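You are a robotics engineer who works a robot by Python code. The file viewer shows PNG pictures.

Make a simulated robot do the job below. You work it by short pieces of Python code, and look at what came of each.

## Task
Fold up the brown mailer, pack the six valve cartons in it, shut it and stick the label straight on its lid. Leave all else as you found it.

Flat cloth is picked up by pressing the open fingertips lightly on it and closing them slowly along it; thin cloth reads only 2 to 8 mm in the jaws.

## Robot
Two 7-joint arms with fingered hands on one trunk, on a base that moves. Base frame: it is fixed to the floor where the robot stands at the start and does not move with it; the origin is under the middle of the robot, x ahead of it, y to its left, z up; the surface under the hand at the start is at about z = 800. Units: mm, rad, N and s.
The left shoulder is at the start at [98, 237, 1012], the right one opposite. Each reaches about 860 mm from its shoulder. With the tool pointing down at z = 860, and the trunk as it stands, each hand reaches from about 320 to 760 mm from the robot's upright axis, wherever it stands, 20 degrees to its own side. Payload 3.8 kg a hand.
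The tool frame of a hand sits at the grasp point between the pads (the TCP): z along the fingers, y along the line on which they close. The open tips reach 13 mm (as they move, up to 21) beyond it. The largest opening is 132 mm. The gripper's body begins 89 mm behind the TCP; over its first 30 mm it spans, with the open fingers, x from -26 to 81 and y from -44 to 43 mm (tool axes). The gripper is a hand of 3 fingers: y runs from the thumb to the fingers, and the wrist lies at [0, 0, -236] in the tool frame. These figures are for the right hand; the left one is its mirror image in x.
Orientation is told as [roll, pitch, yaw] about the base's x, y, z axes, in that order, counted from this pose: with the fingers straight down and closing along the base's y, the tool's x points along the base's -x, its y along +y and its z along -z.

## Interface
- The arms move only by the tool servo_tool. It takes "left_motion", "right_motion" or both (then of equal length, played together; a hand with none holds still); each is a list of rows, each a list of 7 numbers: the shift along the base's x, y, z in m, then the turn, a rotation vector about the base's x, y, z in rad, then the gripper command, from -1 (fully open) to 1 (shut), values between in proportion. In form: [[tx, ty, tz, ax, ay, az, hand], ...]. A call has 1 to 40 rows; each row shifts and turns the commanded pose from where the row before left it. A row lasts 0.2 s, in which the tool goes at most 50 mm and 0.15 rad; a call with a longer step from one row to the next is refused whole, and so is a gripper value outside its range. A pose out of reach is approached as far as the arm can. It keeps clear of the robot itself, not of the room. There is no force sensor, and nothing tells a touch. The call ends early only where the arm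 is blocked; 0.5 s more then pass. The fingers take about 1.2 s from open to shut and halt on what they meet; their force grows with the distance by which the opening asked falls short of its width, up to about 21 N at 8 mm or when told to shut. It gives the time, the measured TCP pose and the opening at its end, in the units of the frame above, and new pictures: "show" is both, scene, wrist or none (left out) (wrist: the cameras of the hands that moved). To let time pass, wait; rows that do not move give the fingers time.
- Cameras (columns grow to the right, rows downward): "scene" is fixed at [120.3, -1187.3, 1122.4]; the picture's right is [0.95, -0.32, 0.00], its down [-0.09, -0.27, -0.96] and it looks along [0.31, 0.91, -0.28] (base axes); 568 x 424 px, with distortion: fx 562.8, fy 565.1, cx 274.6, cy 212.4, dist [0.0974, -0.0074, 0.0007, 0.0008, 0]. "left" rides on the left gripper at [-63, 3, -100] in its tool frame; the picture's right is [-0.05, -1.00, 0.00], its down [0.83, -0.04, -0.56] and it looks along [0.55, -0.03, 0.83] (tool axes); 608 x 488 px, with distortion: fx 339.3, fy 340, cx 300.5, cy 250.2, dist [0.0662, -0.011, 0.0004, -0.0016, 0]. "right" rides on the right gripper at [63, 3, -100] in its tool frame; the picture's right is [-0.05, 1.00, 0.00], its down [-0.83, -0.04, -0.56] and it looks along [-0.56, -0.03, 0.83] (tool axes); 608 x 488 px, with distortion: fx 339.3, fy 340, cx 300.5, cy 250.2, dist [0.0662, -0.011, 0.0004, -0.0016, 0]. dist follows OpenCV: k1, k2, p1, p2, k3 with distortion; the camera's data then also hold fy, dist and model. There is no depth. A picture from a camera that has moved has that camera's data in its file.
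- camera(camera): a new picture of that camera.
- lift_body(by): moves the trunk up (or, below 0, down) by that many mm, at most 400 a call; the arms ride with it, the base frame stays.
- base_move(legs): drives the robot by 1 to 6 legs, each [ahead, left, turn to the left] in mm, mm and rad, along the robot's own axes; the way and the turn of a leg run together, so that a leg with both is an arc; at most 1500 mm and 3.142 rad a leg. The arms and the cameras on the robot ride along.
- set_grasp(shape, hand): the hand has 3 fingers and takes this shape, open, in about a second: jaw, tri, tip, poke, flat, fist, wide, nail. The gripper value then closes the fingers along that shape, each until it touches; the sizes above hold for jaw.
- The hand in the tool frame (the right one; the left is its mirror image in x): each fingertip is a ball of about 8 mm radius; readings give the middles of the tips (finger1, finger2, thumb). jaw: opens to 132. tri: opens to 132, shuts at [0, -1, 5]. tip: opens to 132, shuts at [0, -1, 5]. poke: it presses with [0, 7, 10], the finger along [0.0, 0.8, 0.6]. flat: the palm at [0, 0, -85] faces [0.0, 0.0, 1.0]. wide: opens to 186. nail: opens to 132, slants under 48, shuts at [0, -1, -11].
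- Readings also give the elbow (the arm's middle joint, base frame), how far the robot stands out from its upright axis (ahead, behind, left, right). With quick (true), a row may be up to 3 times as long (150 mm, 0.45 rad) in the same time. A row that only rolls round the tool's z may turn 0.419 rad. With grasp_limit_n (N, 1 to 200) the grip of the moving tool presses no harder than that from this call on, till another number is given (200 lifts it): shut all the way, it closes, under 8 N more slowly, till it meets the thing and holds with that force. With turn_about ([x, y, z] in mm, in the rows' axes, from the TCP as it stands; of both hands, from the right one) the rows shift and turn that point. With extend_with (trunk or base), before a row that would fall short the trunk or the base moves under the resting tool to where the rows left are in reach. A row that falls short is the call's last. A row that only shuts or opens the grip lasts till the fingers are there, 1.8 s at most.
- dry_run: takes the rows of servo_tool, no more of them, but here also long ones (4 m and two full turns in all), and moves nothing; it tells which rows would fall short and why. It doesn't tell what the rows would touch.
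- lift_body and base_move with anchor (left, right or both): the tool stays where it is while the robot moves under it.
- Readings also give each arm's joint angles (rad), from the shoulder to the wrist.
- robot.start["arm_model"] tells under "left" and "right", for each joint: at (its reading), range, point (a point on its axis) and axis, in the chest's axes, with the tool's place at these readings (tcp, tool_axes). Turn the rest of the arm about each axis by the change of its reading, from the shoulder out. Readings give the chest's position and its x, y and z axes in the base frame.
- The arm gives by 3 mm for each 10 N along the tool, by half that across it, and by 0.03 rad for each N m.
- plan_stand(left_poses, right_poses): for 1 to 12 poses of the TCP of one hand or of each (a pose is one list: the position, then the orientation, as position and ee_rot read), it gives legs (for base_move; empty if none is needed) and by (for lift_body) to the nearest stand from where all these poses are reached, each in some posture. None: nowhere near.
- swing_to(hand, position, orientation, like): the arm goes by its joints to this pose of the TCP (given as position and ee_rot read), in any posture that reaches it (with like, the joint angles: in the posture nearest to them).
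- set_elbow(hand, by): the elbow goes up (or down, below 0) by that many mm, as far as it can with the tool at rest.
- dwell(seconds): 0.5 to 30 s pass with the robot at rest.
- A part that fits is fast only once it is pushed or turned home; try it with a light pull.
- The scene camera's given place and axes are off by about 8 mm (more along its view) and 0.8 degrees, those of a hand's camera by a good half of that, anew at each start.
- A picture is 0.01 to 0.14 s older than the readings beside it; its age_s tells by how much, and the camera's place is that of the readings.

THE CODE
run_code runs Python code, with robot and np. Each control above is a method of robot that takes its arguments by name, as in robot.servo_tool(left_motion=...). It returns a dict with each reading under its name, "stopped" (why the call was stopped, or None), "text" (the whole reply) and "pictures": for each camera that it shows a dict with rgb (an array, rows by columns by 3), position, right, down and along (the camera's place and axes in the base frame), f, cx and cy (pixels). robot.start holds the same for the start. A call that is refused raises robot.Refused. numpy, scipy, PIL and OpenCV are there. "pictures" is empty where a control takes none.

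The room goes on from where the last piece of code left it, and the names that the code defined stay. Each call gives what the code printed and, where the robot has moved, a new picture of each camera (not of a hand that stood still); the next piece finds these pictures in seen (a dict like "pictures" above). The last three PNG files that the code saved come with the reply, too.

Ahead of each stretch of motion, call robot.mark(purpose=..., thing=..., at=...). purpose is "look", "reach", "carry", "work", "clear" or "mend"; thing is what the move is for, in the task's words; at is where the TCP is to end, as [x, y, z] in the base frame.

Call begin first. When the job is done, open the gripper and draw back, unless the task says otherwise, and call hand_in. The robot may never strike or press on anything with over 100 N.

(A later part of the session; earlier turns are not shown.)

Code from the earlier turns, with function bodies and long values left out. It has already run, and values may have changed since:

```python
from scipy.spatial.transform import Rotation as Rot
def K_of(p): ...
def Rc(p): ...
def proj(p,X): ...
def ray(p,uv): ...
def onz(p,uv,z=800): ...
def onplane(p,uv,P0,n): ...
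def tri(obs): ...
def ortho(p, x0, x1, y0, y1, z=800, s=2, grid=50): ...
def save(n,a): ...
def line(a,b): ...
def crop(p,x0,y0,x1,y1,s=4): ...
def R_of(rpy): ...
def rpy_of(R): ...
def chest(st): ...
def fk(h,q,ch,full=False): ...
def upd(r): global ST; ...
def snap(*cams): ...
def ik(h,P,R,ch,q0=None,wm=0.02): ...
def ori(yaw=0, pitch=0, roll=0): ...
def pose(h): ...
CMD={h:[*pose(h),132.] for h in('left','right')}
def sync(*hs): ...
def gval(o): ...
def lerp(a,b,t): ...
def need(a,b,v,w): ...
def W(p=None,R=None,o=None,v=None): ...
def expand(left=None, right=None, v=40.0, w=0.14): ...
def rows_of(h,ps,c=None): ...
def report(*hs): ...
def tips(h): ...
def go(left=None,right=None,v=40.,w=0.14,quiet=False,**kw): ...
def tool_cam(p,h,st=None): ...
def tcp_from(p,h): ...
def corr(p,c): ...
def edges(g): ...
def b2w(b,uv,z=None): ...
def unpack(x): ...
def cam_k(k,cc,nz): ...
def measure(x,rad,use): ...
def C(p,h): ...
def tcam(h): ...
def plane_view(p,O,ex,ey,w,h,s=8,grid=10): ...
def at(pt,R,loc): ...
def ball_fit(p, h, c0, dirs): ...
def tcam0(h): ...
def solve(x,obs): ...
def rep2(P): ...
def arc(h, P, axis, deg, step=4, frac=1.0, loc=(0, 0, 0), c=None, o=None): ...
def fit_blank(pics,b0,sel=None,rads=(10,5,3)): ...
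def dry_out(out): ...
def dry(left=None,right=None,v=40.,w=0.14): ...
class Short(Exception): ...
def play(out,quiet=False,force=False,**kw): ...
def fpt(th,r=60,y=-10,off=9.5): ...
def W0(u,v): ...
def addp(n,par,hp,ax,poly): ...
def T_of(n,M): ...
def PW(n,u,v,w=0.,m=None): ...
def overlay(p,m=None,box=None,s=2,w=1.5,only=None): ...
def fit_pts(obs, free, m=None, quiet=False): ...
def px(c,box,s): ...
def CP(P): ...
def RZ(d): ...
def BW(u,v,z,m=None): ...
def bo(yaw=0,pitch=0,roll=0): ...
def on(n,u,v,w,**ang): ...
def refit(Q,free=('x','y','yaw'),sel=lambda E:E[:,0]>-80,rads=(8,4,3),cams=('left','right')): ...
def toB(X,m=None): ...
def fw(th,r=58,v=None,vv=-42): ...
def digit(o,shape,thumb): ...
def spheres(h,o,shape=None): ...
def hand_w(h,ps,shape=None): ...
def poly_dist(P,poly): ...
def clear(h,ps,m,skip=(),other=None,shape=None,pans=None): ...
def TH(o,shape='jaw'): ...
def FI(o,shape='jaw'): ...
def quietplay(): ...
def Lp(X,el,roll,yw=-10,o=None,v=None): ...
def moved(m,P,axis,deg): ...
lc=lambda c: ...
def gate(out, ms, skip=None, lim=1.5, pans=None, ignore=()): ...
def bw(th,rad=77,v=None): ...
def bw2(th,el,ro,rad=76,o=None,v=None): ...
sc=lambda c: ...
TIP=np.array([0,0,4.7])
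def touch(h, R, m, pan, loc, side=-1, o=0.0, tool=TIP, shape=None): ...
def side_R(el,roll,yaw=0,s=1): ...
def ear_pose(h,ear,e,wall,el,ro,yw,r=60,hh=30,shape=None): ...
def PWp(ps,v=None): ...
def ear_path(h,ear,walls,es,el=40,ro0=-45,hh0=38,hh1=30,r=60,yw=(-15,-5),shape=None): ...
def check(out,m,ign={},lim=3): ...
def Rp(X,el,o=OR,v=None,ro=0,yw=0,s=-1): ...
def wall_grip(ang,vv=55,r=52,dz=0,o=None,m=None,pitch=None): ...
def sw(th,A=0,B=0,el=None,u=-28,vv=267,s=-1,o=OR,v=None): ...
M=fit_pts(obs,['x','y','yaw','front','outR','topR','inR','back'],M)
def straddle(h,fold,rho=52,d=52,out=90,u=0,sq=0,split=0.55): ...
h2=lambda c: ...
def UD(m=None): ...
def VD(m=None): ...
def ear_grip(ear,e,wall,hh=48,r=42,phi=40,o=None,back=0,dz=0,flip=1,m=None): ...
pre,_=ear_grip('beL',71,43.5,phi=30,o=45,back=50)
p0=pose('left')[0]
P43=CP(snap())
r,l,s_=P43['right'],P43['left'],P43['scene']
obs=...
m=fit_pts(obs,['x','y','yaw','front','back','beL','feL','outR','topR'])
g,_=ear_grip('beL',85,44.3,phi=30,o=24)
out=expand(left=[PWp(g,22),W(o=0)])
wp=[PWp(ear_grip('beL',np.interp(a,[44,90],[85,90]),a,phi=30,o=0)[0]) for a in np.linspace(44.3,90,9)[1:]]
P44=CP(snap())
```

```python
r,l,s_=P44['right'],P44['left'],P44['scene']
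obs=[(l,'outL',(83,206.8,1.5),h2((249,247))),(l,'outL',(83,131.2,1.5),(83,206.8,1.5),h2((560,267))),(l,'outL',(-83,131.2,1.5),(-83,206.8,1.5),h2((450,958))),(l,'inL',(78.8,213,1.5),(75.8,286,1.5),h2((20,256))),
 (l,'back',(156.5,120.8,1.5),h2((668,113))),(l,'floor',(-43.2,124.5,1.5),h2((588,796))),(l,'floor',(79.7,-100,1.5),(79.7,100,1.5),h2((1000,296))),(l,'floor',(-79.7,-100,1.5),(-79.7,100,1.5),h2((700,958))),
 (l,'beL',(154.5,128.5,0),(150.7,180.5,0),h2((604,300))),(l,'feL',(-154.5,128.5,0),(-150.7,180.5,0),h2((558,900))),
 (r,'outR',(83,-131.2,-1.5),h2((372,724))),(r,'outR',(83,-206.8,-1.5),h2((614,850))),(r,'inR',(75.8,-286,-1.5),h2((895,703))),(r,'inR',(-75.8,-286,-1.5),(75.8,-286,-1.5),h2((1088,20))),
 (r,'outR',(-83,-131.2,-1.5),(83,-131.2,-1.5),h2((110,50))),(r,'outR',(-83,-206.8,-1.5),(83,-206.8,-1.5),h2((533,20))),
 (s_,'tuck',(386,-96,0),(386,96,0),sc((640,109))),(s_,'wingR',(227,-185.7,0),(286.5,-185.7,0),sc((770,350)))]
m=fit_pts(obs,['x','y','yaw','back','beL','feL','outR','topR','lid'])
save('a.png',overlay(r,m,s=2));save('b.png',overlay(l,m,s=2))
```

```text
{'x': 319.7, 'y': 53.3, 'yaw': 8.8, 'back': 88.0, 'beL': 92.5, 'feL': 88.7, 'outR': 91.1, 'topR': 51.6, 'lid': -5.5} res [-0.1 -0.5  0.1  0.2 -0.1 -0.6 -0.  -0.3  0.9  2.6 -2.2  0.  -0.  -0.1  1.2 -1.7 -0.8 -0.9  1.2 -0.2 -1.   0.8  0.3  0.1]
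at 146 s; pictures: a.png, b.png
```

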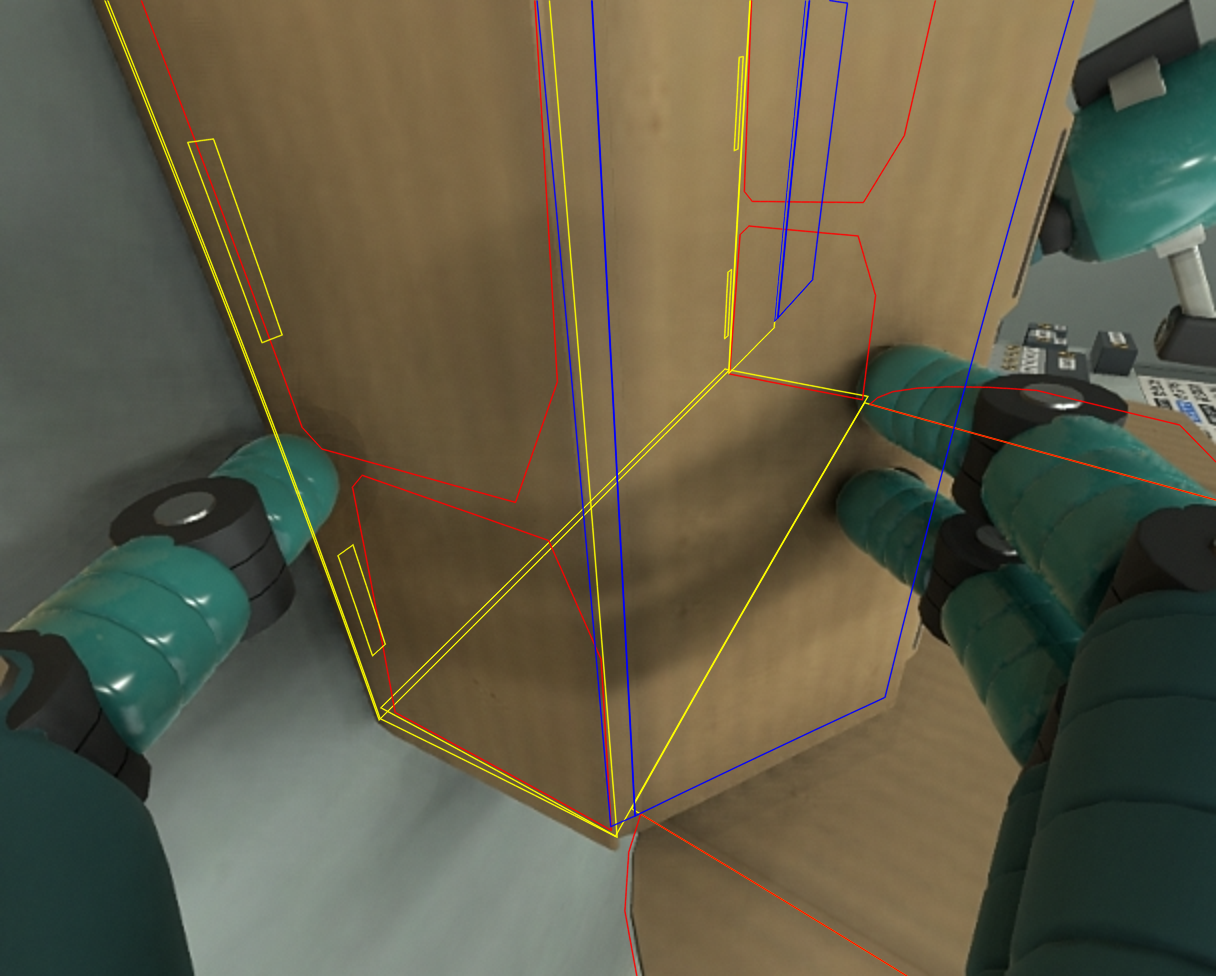

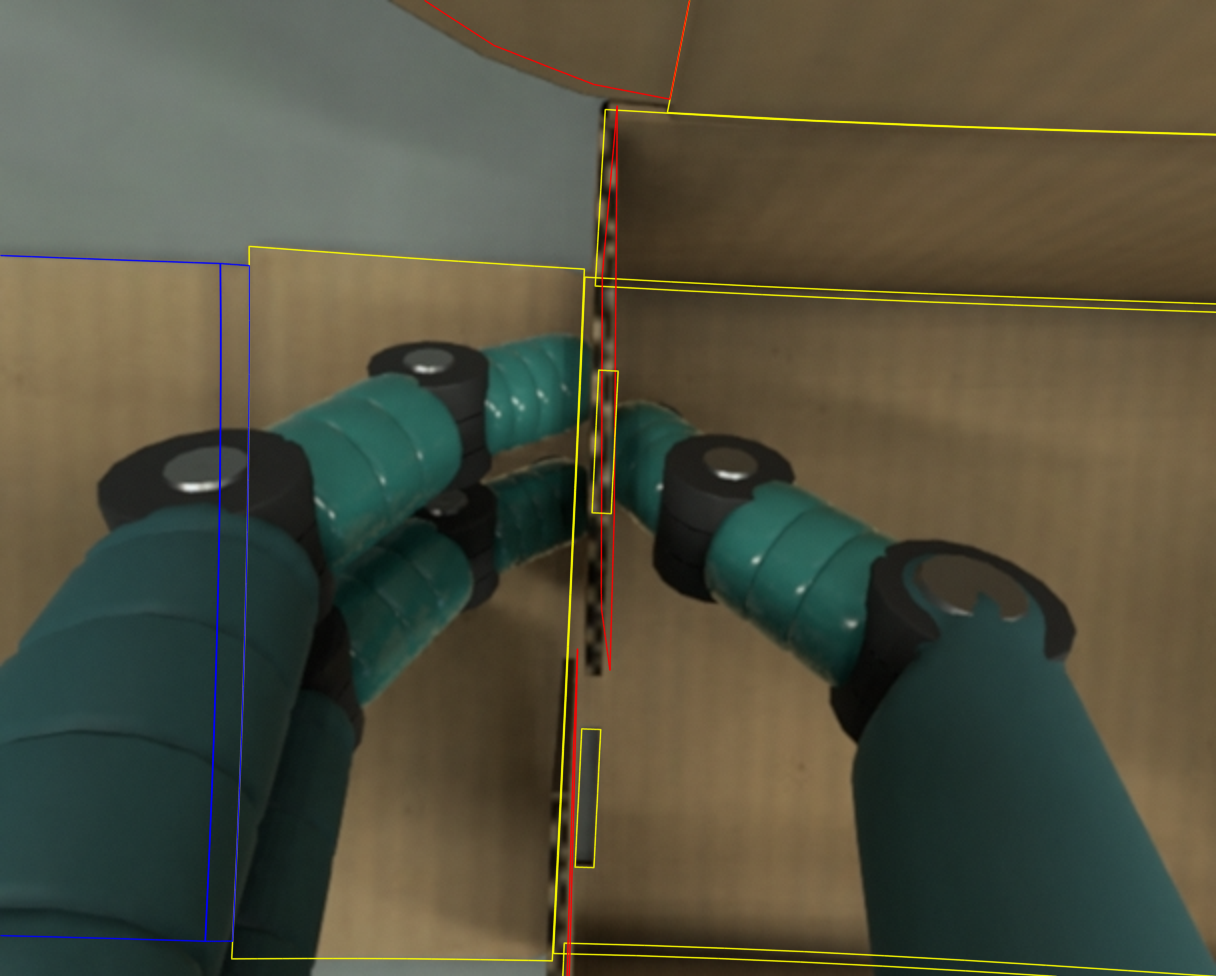

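```python
M.update(m);M['y']=52.8
wp=[];
for f in (70,85,100,115,130,140,150):
    ps,m_,el=straddle('right',f,rho=50,d=np.interp(f,[60,150],[52,44]),u=np.interp(f,[60,150],[-10,-2]),out=90.5,split=np.interp(f,[60,150],[0.9,0.55]),sq=2);wp.append(PWp(ps))
    print(f,toB(ps[0]).round(0),round(ps[2]),round(el),clear('right',ps,m_,other=CMD['left'],pans=['lid','wingR','front','back'])[:3])
robot.mark(purpose='work',thing='right inner wall of the mailer',at=wp[-1][0].round().tolist())
go(left=[W(CMD['left'][0]+[0,0,-3])],right=wp,v=14,w=0.1)
M.update(m_)
P45=CP(snap())
save('a.png',overlay(P45['right'],s=2));save('c.png',overlay(P45['scene'],box=(60,20,360,220),s=4))
```

```text
70 [  -9. -114.   69.] 80 37 [('table', (19.1, 'thtip')), ('front', (58.0, 'f1tip')), ('wingR', (72.7, 'palm'))]
85 [  -8. -111.   64.] 73 45 [('table', (20.4, 'thtip')), ('front', (55.0, 'f1tip')), ('wingR', (70.5, 'palm'))]
100 [  -6. -110.   58.] 65 53 [('table', (21.6, 'thtip')), ('front', (54.5, 'f1tip')), ('lid', (68.4, 'f2tip'))]
115 [  -5. -110.   52.] 55 62 [('table', (22.9, 'thtip')), ('front', (55.6, 'f12')), ('back', (66.6, 'f2tip'))]
130 [  -4. -112.   47.] 45 70 [('table', (24.1, 'thtip')), ('front', (56.4, 'f11')), ('lid', (64.9, 'f21'))]
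140 [  -3. -114.   44.] 38 77 [('table', (24.9, 'thtip')), ('front', (57.0, 'f11')), ('back', (63.7, 'f22'))]
150 [  -2. -116.   41.] 31 83 [('table', (25.7, 'thtip')), ('front', (57.5, 'cam')), ('back', (62.6, 'f22'))]
NOTE ["left joints allow a turn about the tool's z of: [4.014, -3.491]", "right joints allow a turn about the tool's z of: [3.84, -2.443]"]
left pos [337.6 184.2 851.1] err [-1.6  0.1  0.3] rot err [ 0.2 -0.4  0.4] open 0.0 tips [[-12.5, 6.4, 5.4], [11.7, 6.2, 5.4], [0.3, -7.3, 3.9]] 
    q [1.288, 0.941, -1.344, 2.204, -2.44, 1.524, 0.173] elb [186.6, 455.6, 1105.3] t 149.0
right pos [336.3 -64.2 840.3] err [ 0.8 -1.9 -0.6] rot err [-0.4 -0.3 -0. ] open 35.2 tips [[11.9, 26.2, 3.9], [-11.3, 25.9, 4.0], [0.3, -22.1, 2.8]] 
    q [1.203, 0.792, -1.021, 1.778, 1.3, -1.529, -0.567] elb [195.0, -350.4, 1064.6] t 149.0
at 150 s; pictures: scene, right, a.png, c.png
```

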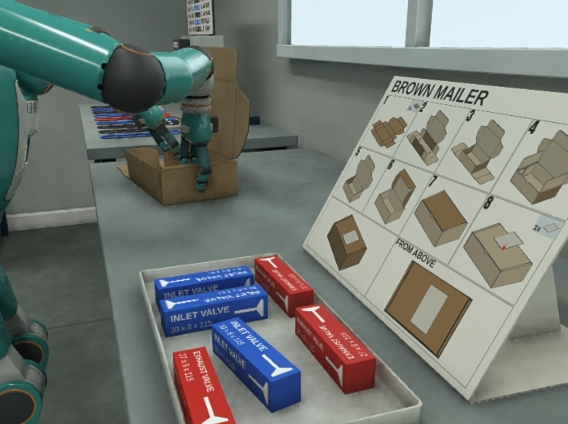

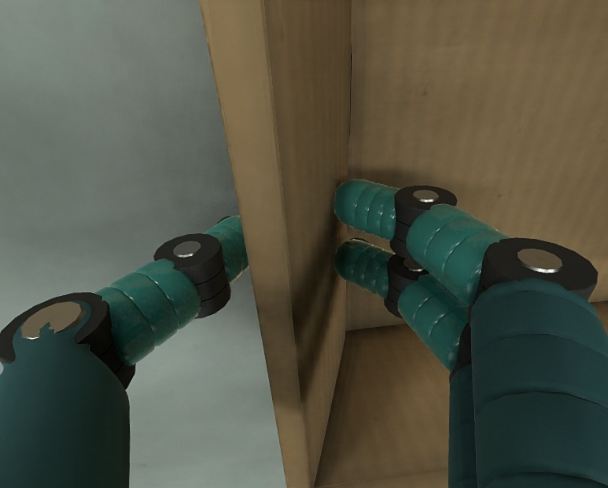

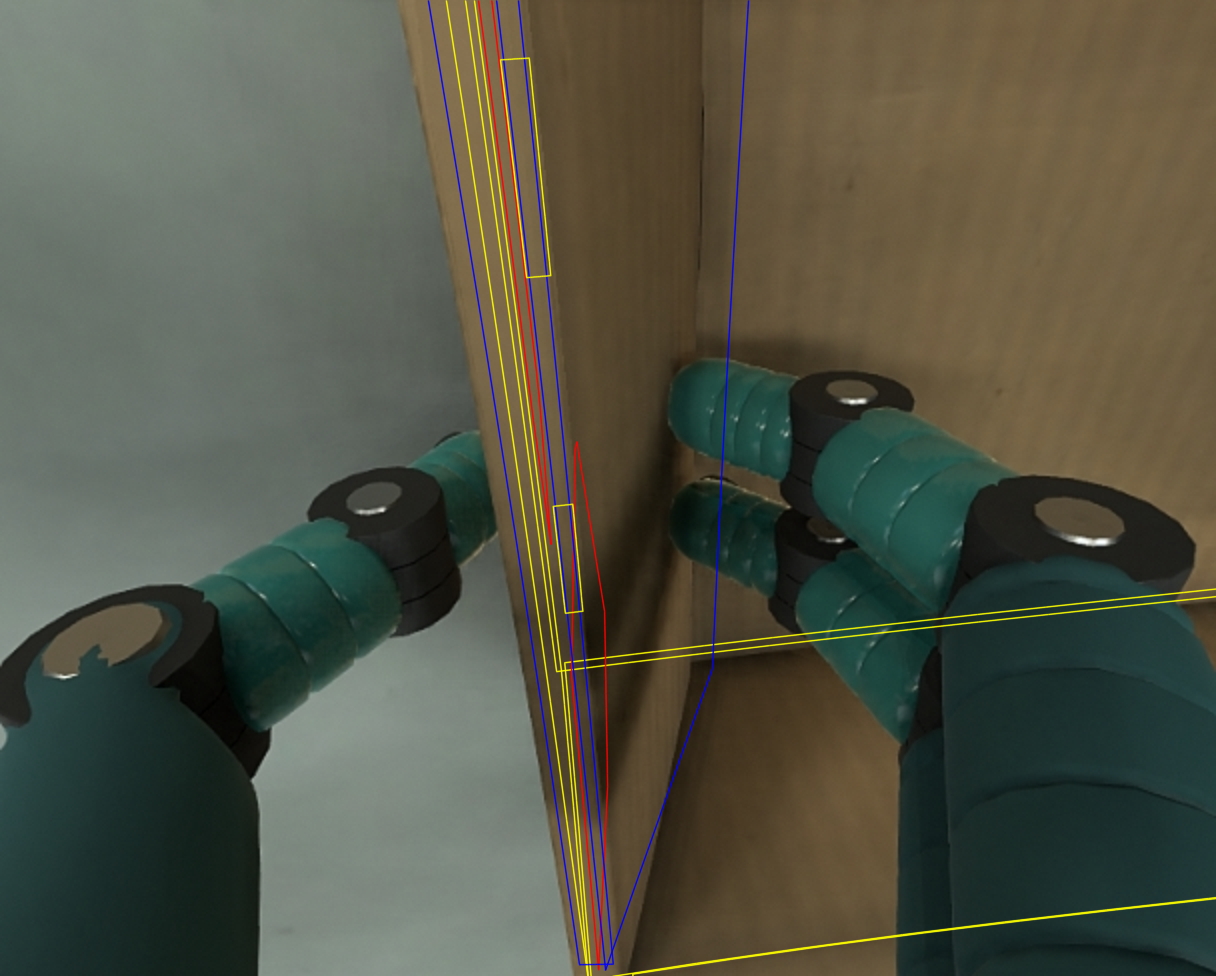

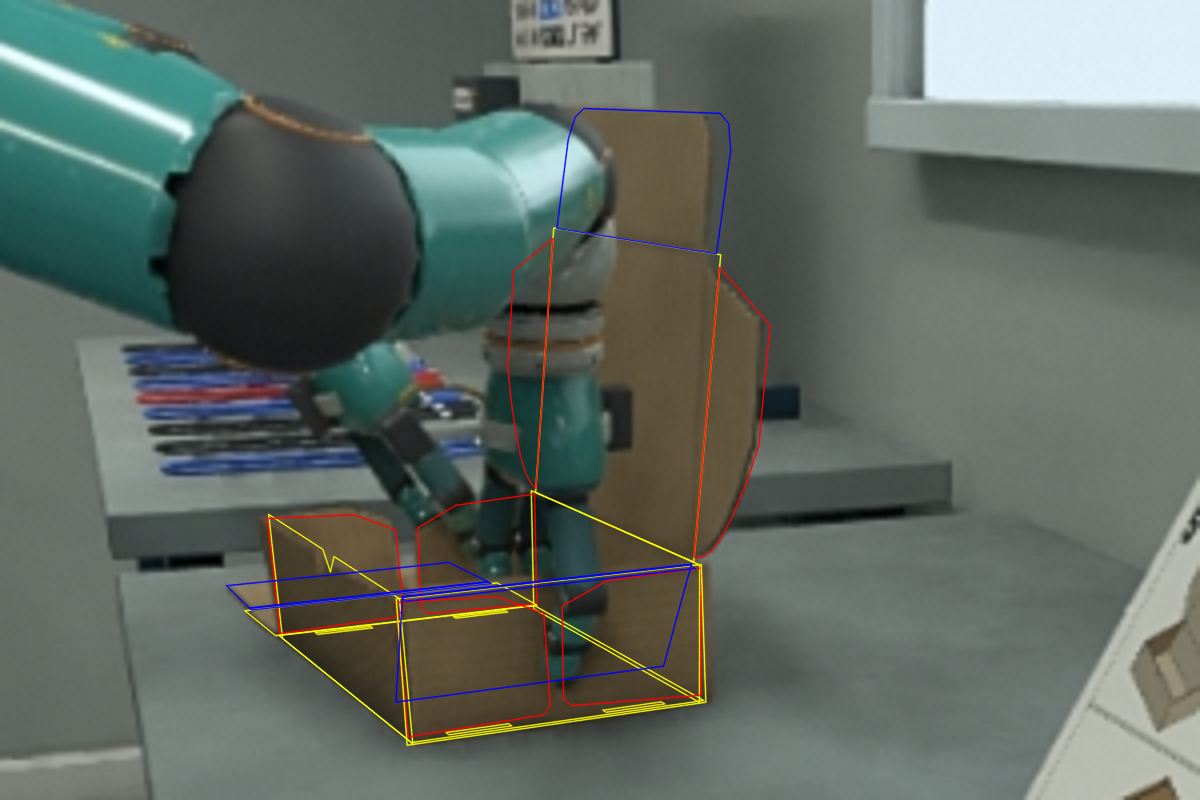

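```python
wp=[]
for f in (160,170,180):
    ps,m_,el=straddle('right',f,rho=50,d=np.interp(f,[150,180],[44,49]),u=-1,out=90.5,split=0.52,sq=np.interp(f,[150,180],[3,7]));ps[0]=ps[0]+VD()*1.5;wp.append(PWp(ps))
    print(f,toB(ps[0]).round(0),round(ps[2]),round(el),clear('right',ps,m_,other=CMD['left'],pans=['lid','wingR','front','back'])[:3])
wp.append(W(o=0))
robot.mark(purpose='work',thing='right inner wall of the mailer',at=wp[-2][0].round().tolist())
go(right=wp,v=7,w=0.06);report('left')
print(LAST['text'])
M.update(topR=90,inR=90)
P46=CP(snap())
save('a.png',overlay(P46['right'],s=2));save('b.png',crop(P46['right'],200,0,420,330,4));save('c.png',overlay(P46['scene'],box=(60,20,360,220),s=4))
```

```text
160 [  -1. -118.   37.] 21 87 [('table', (24.0, 'thtip')), ('front', (54.9, 'cam')), ('back', (61.3, 'f22'))]
170 [  -1. -122.   34.] 11 91 [('table', (20.9, 'f1tip')), ('front', (52.0, 'cam')), ('back', (61.1, 'f22'))]
180 [  -1. -126.   32.] 2 93 [('table', (18.5, 'f1tip')), ('front', (49.8, 'cam')), ('back', (61.0, 'f21'))]
NOTE ["right joints allow a turn about the tool's z of: [3.665, -2.443]"]
right pos [338.1 -71.3 834.5] err [0.1 0.4 2.2] rot err [-0.  -0.4 -0. ] open 14.9 tips [[11.8, 13.4, 2.4], [-12.0, 12.7, 3.1], [-0.4, -7.8, 0.4]] 
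    q [1.264, 0.737, -1.1, 1.752, 1.227, -1.63, -0.503] elb [209.1, -330.1, 1074.3] t 151.3
left pos [339.4 185.3 851.5] err [0.2 1.2 0.7] rot err [ 0.3 -0.6  0.4] open 0.0 tips [[-11.8, 7.8, 4.3], [11.7, 6.2, 5.4], [0.3, -7.3, 3.9]] 
    q [1.288, 0.941, -1.344, 2.201, -2.442, 1.524, 0.173] elb [186.6, 455.6, 1105.3] t 151.3
t: 151.3
left_position: [339.4, 185.3, 851.5]
left_ee_rot: [0.004, -0.535, 0.149]
left_opening: 0.0
left_shape: jaw
left_fingertips: [[-11.8, 7.8, 4.3], [11.7, 6.2, 5.4], [0.3, -7.3, 3.9]]
left_joint angles: [1.288, 0.941, -1.344, 2.201, -2.442, 1.524, 0.173]
left_elbow: [186.6, 455.6, 1105.3]
right_position: [338.1, -71.3, 834.5]
right_ee_rot: [-0.049, -0.006, 0.153]
right_opening: 14.9
right_shape: jaw
right_fingertips: [[11.8, 13.4, 2.4], [-12.0, 12.7, 3.1], [-0.4, -7.8, 0.4]]
right_joint angles: [1.264, 0.737, -1.1, 1.752, 1.227, -1.63, -0.503]
right_elbow: [209.1, -330.1, 1074.3]
right joints allow a turn about the tool's z of: [3.665, -2.443]
trunk travel left (down, up): [-464.0, 17.0]
robot x, y, heading: [-108.4, 38.3, 0.002]
stands out: [493.0, 280.0, 488.0, 434.0]
chest position: [-114.4, 39.3, 1168.1]
chest axes: [[0.9792, 0.0014, -0.2028], [-0.0015, 1.0, -0.0004], [0.2027, 0.0007, 0.9792]]
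at 151 s; pictures: scene, right, a.png, b.png, c.png
```

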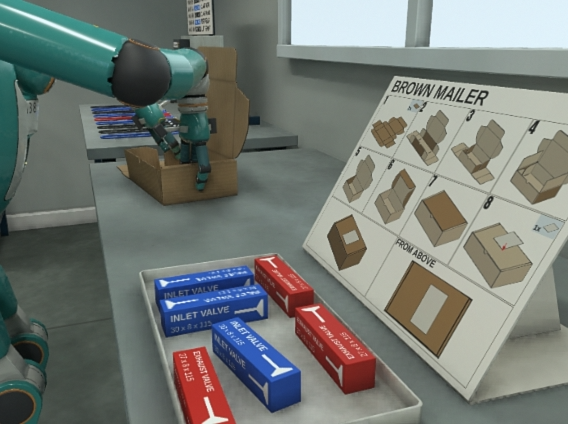

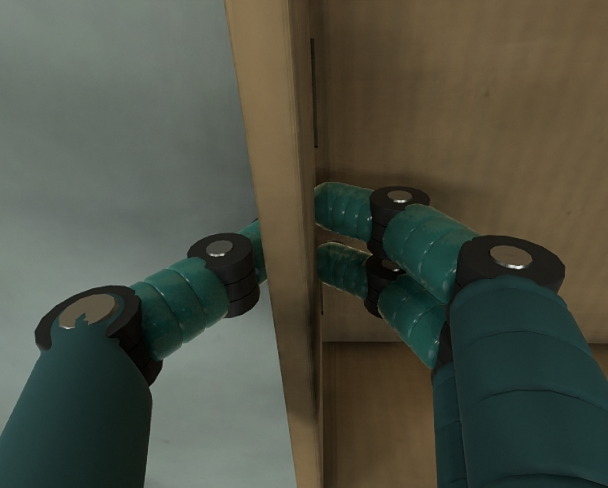

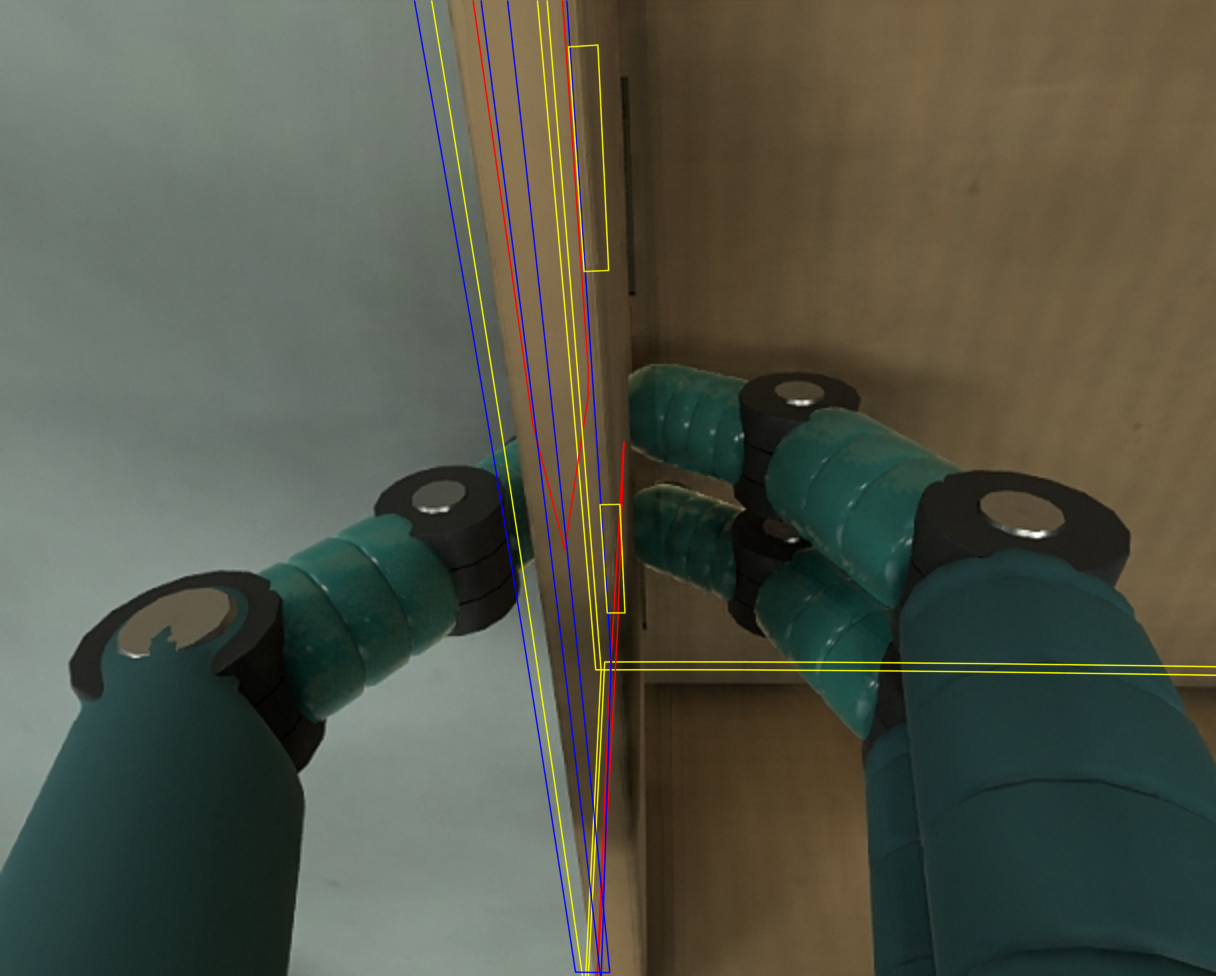

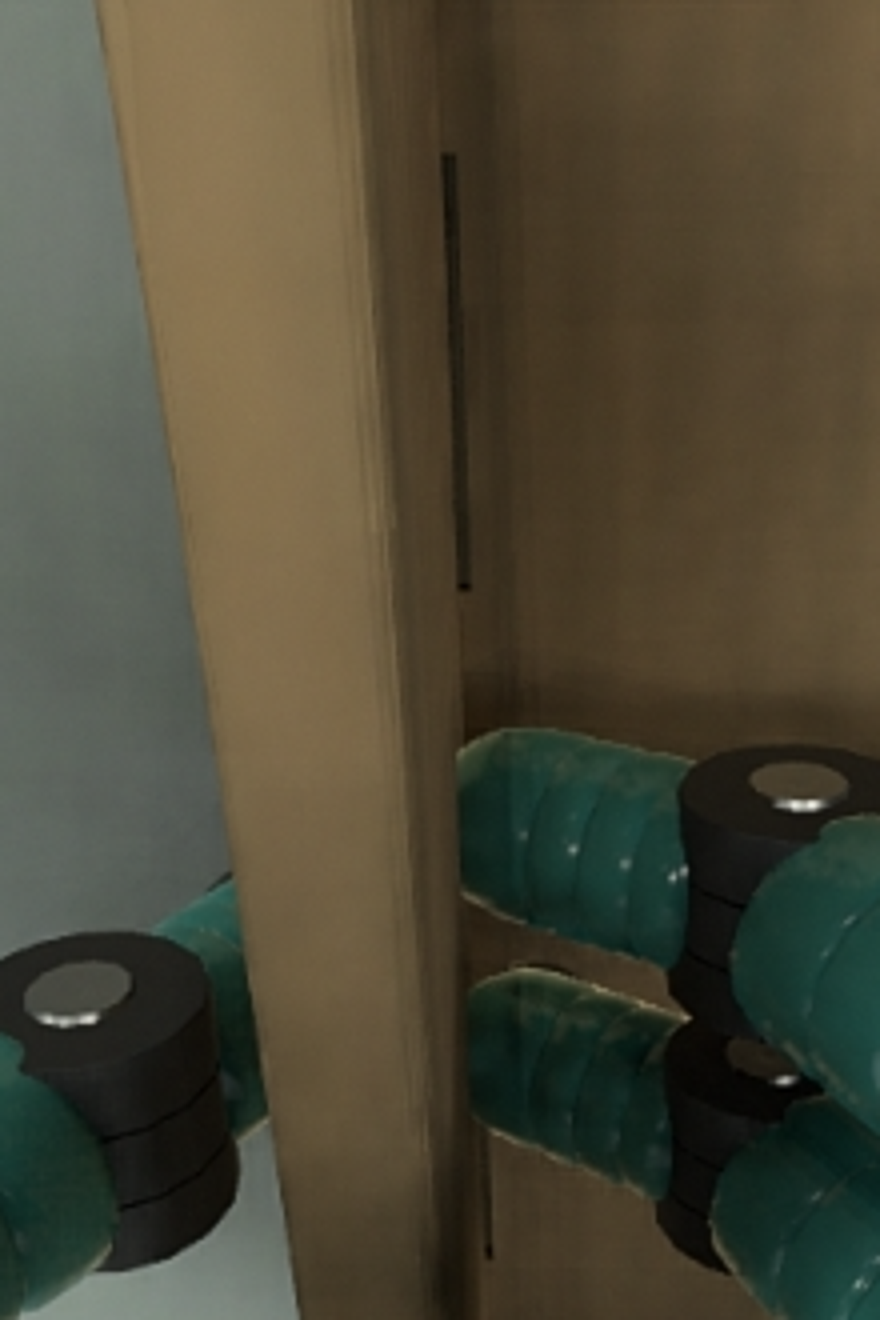

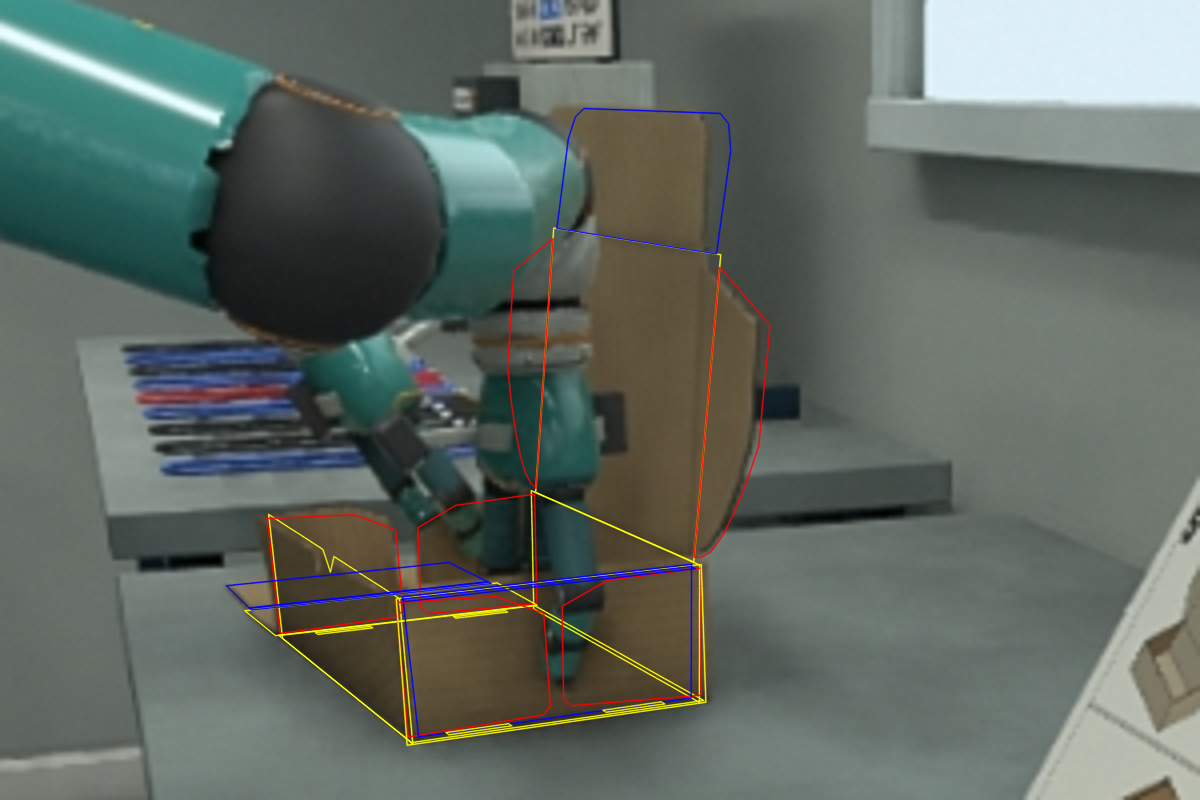

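```python
p=CMD['right'][0].copy()
robot.mark(purpose='work',thing='tabs of the right inner wall',at=(p+[0,0,-5]).round().tolist())
go(right=[W(p+[0,0,-5],v=2.5),W()])
Pa=CP(snap('right'))
go(right=[W(p+[0,0,1],v=6),W(o=30)])
P47=CP(snap())
save('b.png',np.hstack([crop(Pa['right'],200,0,420,330,3),crop(P47['right'],200,0,420,330,3)]))
```

```text
NOTE ["right joints allow a turn about the tool's z of: [3.665, -2.443]"]
right pos [338.  -70.4 834.1] err [0.  1.3 6.8] rot err [ 0.1 -0.4 -0. ] open 14.9 tips [[11.8, 13.4, 2.4], [-12.0, 12.7, 3.1], [-0.4, -7.8, 0.4]] 
    q [1.262, 0.735, -1.101, 1.752, 1.223, -1.627, -0.503] elb [209.1, -330.1, 1074.3] t 152.0
NOTE ["right joints allow a turn about the tool's z of: [3.665, -2.443]"]
right pos [339.4 -73.  831.8] err [ 1.4 -1.3 -1.5] rot err [-0.2 -0.4 -0.1] open 34.3 tips [[11.4, 28.5, 6.0], [-12.1, 29.3, 6.1], [-0.9, -25.0, 4.4]] 
    q [1.262, 0.737, -1.103, 1.754, 1.223, -1.632, -0.501] elb [209.1, -330.1, 1074.3] t 153.7
at 154 s; pictures: scene, right, b.png
```

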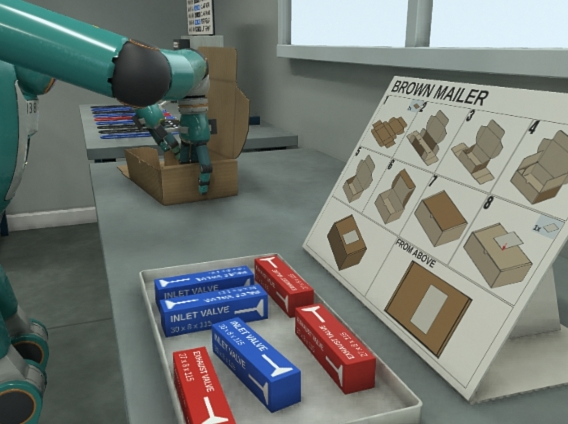

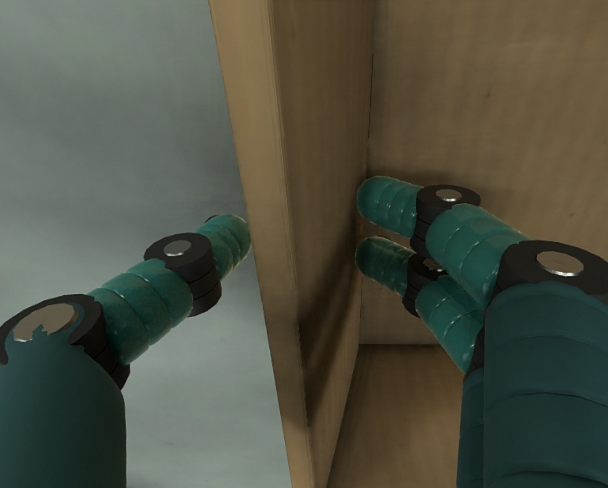

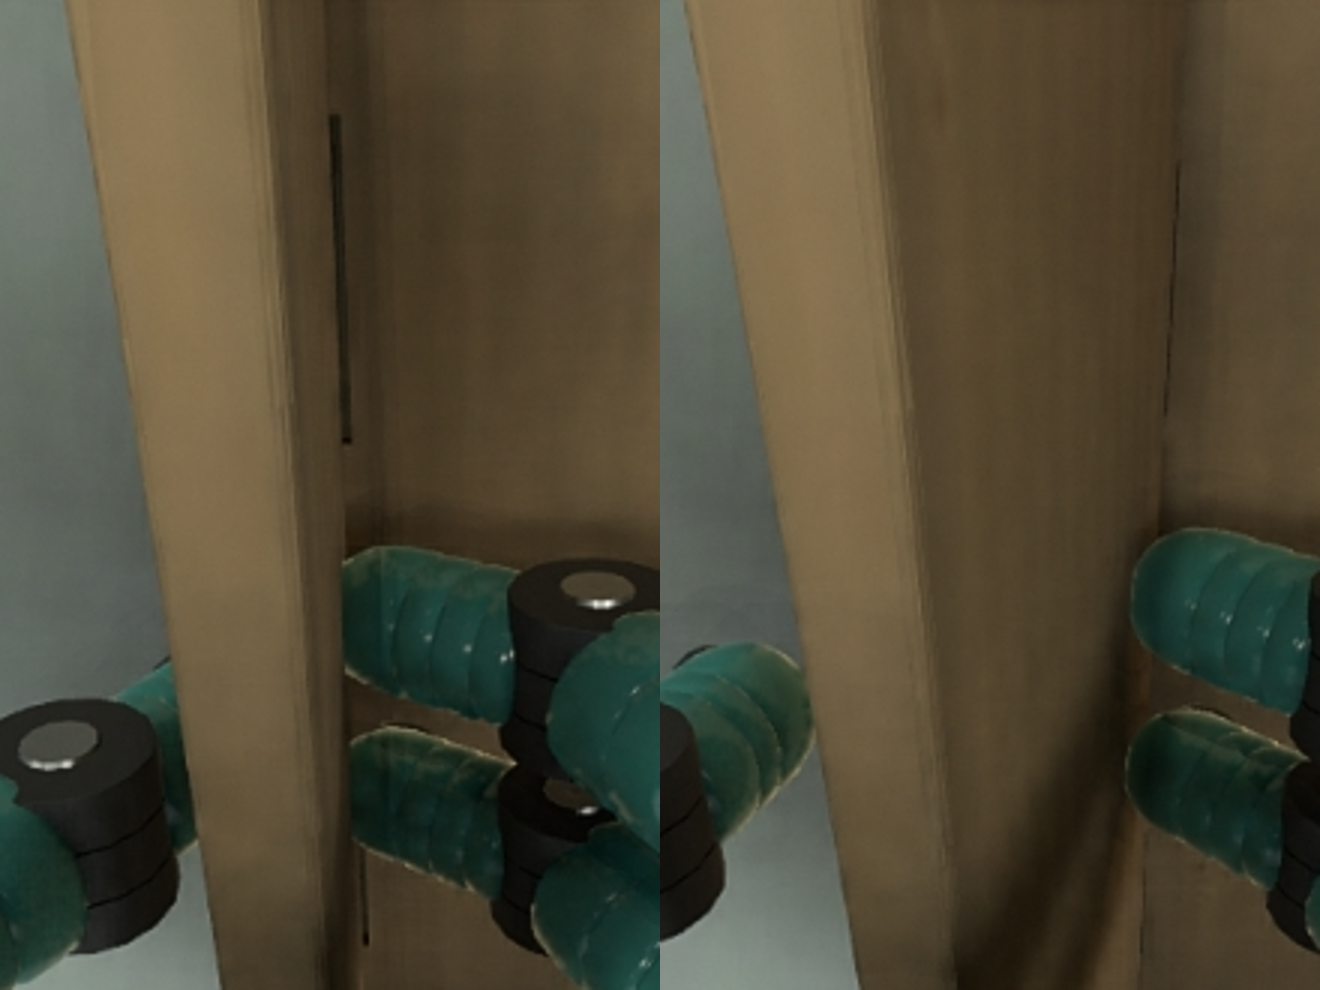

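```python
r=Pa['right'];s_=P47['scene']
c3=lambda c:px(c,(200,0),3)
obs=[(r,'floor',(-26.3,-122.2,1.5),c3((352,443))),(r,'floor',(-60.1,-122.2,1.5),c3((341,115))),(r,'floor',(60.1,-122.2,1.5),c3((369,945))),(r,'floor',(79.7,-100,1.5),(79.7,100,1.5),(590,344))]
m=fit_pts(obs,['x','y','yaw'])
M.update(m);M.update(front=84.5,back=89,lid=-3.5,outR=90,topR=90,inR=90,beR=90)
print(toB(pose('right')[0]),toB(pose('left')[0]))
def pinchwall(h,u,el=90,ro=0,z=32,o=0,v=128.1,m=None):
    s=1 if h=='left' else -1;R=side_R(el,ro,0,s);return [at(BW(u,s*v,800+z-4.7,m),R,TIP),R,o]
def presstop(h,u,el,dz=0,o=10,v=125.2,m=None):
    s=1 if h=='left' else -1;R=side_R(el,0,0,s);return [at(BW(u,-s*v,801.7+77.1+8.3+dz,m),R,FI(o)),R,o]
print(side_R(90,20,0,-1)[:,2])
res=[]
for ur in(-40,-20,0,20,40):
  for er in(90,80,70):
    for ro in(0,15,-15):
      R_=pinchwall('right',ur,er,ro,o=6)
      cr=clear('right',R_,M,pans=['lid','front','back','wingR'])[0][1][0]
      for ul in(-60,-50,-40,30,40,50):
        for el in(50,60,70):
            c=clear('left',presstop('left',ul,el),M,other=R_,pans=['lid','front','back','wingR','tuck'])
            res.append((min(c[0][1][0],cr),ur,er,ro,ul,el,c[0]))
res.sort(key=lambda x:-x[0])
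for x in res[:12]:print(x)
print()
for x in [x for x in res if x[1]==0][:10]:print(x)
```

```text
{'x': 322.9, 'y': 57.5, 'yaw': 9.0} res [-0.   0.2  0.3 -0.  -0.4  0.1  0.8]
[  -4.1883871  -131.44420458   31.8       ] [ 36.47399821 123.33134452  51.9       ]
[-0.  0. -1.]
(18.7, -40, 90, 0, 30, 50, ('other', (19.8, 'f10/palm')))
(18.7, -40, 90, 0, 30, 60, ('other', (19.6, 'cam/palm')))
(18.7, -40, 90, 0, 40, 60, ('lid', (20.4, 'palm')))
(18.7, -40, 90, -15, 40, 60, ('lid', (20.4, 'palm')))
(17.7, -40, 80, -15, 40, 60, ('lid', (20.4, 'palm')))
(17.7, -40, 80, -15, 40, 70, ('wingR', (21.4, 'f2tip')))
(17.6, -40, 80, 0, 30, 50, ('other', (21.1, 'f11/palm')))
(17.6, -40, 80, 0, 30, 60, ('other', (20.3, 'f10/palm')))
(17.6, -40, 80, 0, 30, 70, ('other', (19.8, 'f10/palm')))
(17.6, -40, 80, 0, 40, 60, ('lid', (20.4, 'palm')))
(17.6, -40, 80, 0, 40, 70, ('wingR', (21.4, 'f2tip')))
(16.8, -40, 90, 0, 40, 50, ('tuck', (16.8, 'wrist')))

(9.6, 0, 70, 0, -60, 50, ('front', (9.6, 'f1tip')))
(9.6, 0, 70, 0, -60, 60, ('front', (9.6, 'f1tip')))
(9.6, 0, 70, 15, 50, 60, ('other', (9.6, 'f11/palm')))
(8.2, 0, 70, 15, -60, 50, ('other', (8.2, 'f22/f10')))
(7.5, 0, 70, 15, 50, 70, ('other', (7.5, 'f11/palm')))
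(7.3, 0, 70, 15, -60, 60, ('other', (7.3, 'f21/palm')))
(7.0, 0, 70, -15, -60, 50, ('other', (7.0, 'f11/cam')))
(6.9, 0, 70, 15, 50, 50, ('tuck', (6.9, 'wrist')))
(6.9, 0, 70, -15, -50, 50, ('other', (6.9, 'f11/cam')))
(6.7, 0, 80, 15, 50, 50, ('other', (6.7, 'f11/palm')))
at 154 s; pictures: none, as the robot has not moved
```

```python
Rs=pinchwall('right',-40,o=26,z=33)
print(dry(right=[PWp(Rs,12),W(o=0)]))
ps=presstop('left',36,60,dz=22);pl,Rl=CMD['left'][:2]
up=pl-Rl[:,2]*52
def turn_wps(c,tg,sign,n=8,via=None,o=None):
    # waypoints from pose c to tg, turning about the vertical by the chosen way
    rv=Rot.from_matrix(tg[1]@c[1].T)
    zc,zt=c[1][:,2],tg[1][:,2];ax=np.cross(zc,zt);an=np.arctan2(np.linalg.norm(ax),zc@zt);ax=ax/(np.linalg.norm(ax)+1e-12)
    Rsw=Rot.from_rotvec(ax*an).as_matrix();tw=Rot.from_matrix((Rsw@c[1]).T@tg[1]).as_rotvec()[2]
    if sign and np.sign(tw)!=sign: tw+=sign*2*np.pi
    out=[]
    for i in range(1,n+1):
        t=i/n;p=(1-t)*c[0]+t*tg[0] if via is None else (1-t)**2*c[0]+2*t*(1-t)*np.array(via)+t*t*tg[0]
        out.append(W(p,Rot.from_rotvec(ax*an*t).as_matrix()@c[1]@Rot.from_rotvec([0,0,tw*t]).as_matrix(),None if o is None else o[0]+(o[1]-o[0])*t))
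    return out
for sg in(1,-1):
    wp=[W(o=24),W(up,None,24,30)]+turn_wps([up,Rl],ps,sg,via=BW(-20,40,935),o=(24,10))
    out=expand(left=wp,w=0.148)
    print(sg,len(out['left']),dry_out(out))
    print(sorted([(c[1][0],i,c[0],c[1][1]) for i,p_ in enumerate(out['left']) for c in clear('left',p_,M,other=Rs)[:1] if i>2])[:4])
```

```text
every row is in reach
True
1 27 left hand would fall short: row 26, 27 (row 26: joint 7 at its end (1 is at the shoulder); short by 7.0 mm and 0.07 rad; another posture of the arm reaches the last pose; with extend_with the robot looks for a place from which the rows are in reach)
[(17.7, 3, 'feL', 'f2tip'), (20.4, 4, 'feL', 'f2tip'), (20.8, 26, 'topR', 'thtip'), (24.3, 5, 'beL', 'f2tip')]
-1 27 every row is in reach
[(2.1, 23, 'other', 'f11/palm'), (4.6, 22, 'other', 'f11/palm'), (7.0, 24, 'other', 'f11/palm'), (13.0, 3, 'feL', 'f2tip')]
at 154 s; pictures: scene
```

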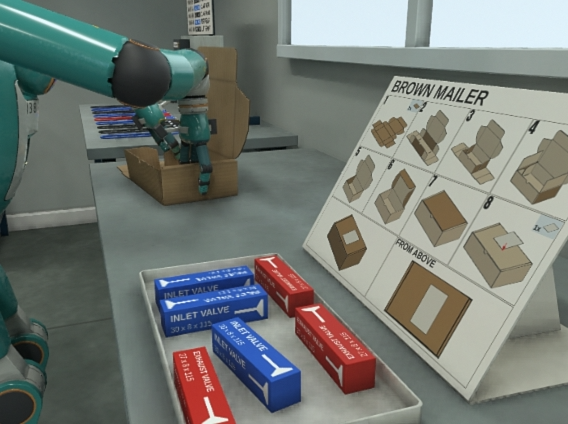

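```python
robot.mark(purpose='work',thing='right inner wall of the mailer',at=Rs[0].round().tolist())
go(right=[PWp(Rs,12),W(o=0)])
ps=presstop('left',36,60,dz=14);mid=[ps[0]+VD()*50+[0,0,12],ps[1],10]
wp=[W(o=24),W(up,None,24,30)]+turn_wps([up,Rl],mid,-1,n=7,via=BW(-20,60,935),o=(24,10))+[PWp(ps,20)]
out=expand(left=wp,w=0.149)
print(len(out['left']),sorted([(c[1][0],i,c[0],c[1][1]) for i,p_ in enumerate(out['left']) for c in clear('left',p_,M,other=CMD['right'])[:1] if i>2])[:4])
check({'left':out['left'][3:]},M,lim=6)
robot.mark(purpose='reach',thing='top of the right side wall',at=ps[0].round().tolist())
play(out);report('right')
P48=CP(snap())
save('a.png',overlay(P48['right'],s=2));save('b.png',overlay(P48['left'],s=2))
```

```text
NOTE ["right joints allow a turn about the tool's z of: [3.665, -2.618]"]
right pos [305.7 -77.5 831.9] err [ 2.2 -2.2 -1.1] rot err [-0.  -0.2 -0.1] open 14.6 tips [[11.3, 13.3, 3.9], [-12.3, 11.2, 3.9], [0.0, -8.6, 1.3]] 
    q [1.213, 0.806, -1.094, 1.904, 1.239, -1.597, -0.436] elb [197.0, -353.3, 1070.6] t 156.0
34 [(12.8, 4, 'feL', 'f2tip'), (13.6, 3, 'feL', 'f2tip'), (14.0, 33, 'topR', 'f1tip'), (14.4, 5, 'feL', 'f2tip')]
clearance [(12.8, 'left', 1, 'feL', 'f2tip'), (13.6, 'left', 0, 'feL', 'f2tip'), (14.0, 'left', 30, 'topR', 'f1tip')]
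NOTE ["left joints allow a turn about the tool's z of: [5.061, -0.349]"]
left pos [375.5 -47.6 897.3] err [-0.4 -0.9 -1.5] rot err [ 0.2  0.2 -0. ] open 10.1 tips [[-12.2, 13.1, 5.5], [11.5, 13.3, 5.0], [0.1, -12.8, 4.9]] 
    q [1.091, 0.258, -0.579, 1.555, -2.154, 1.569, 2.772] elb [191.4, 287.1, 984.0] t 164.0
right pos [305.8 -77.6 831.5] err [ 2.3 -2.3 -1.5] rot err [-0.  -0.2 -0.1] open 14.5 tips [[11.3, 13.3, 3.9], [-12.3, 11.2, 3.9], [0.0, -8.6, 1.3]] 
    q [1.213, 0.805, -1.096, 1.902, 1.237, -1.597, -0.436] elb [193.4, -354.4, 1068.2] t 164.0
at 164 s; pictures: scene, right, left, a.png, b.png
```

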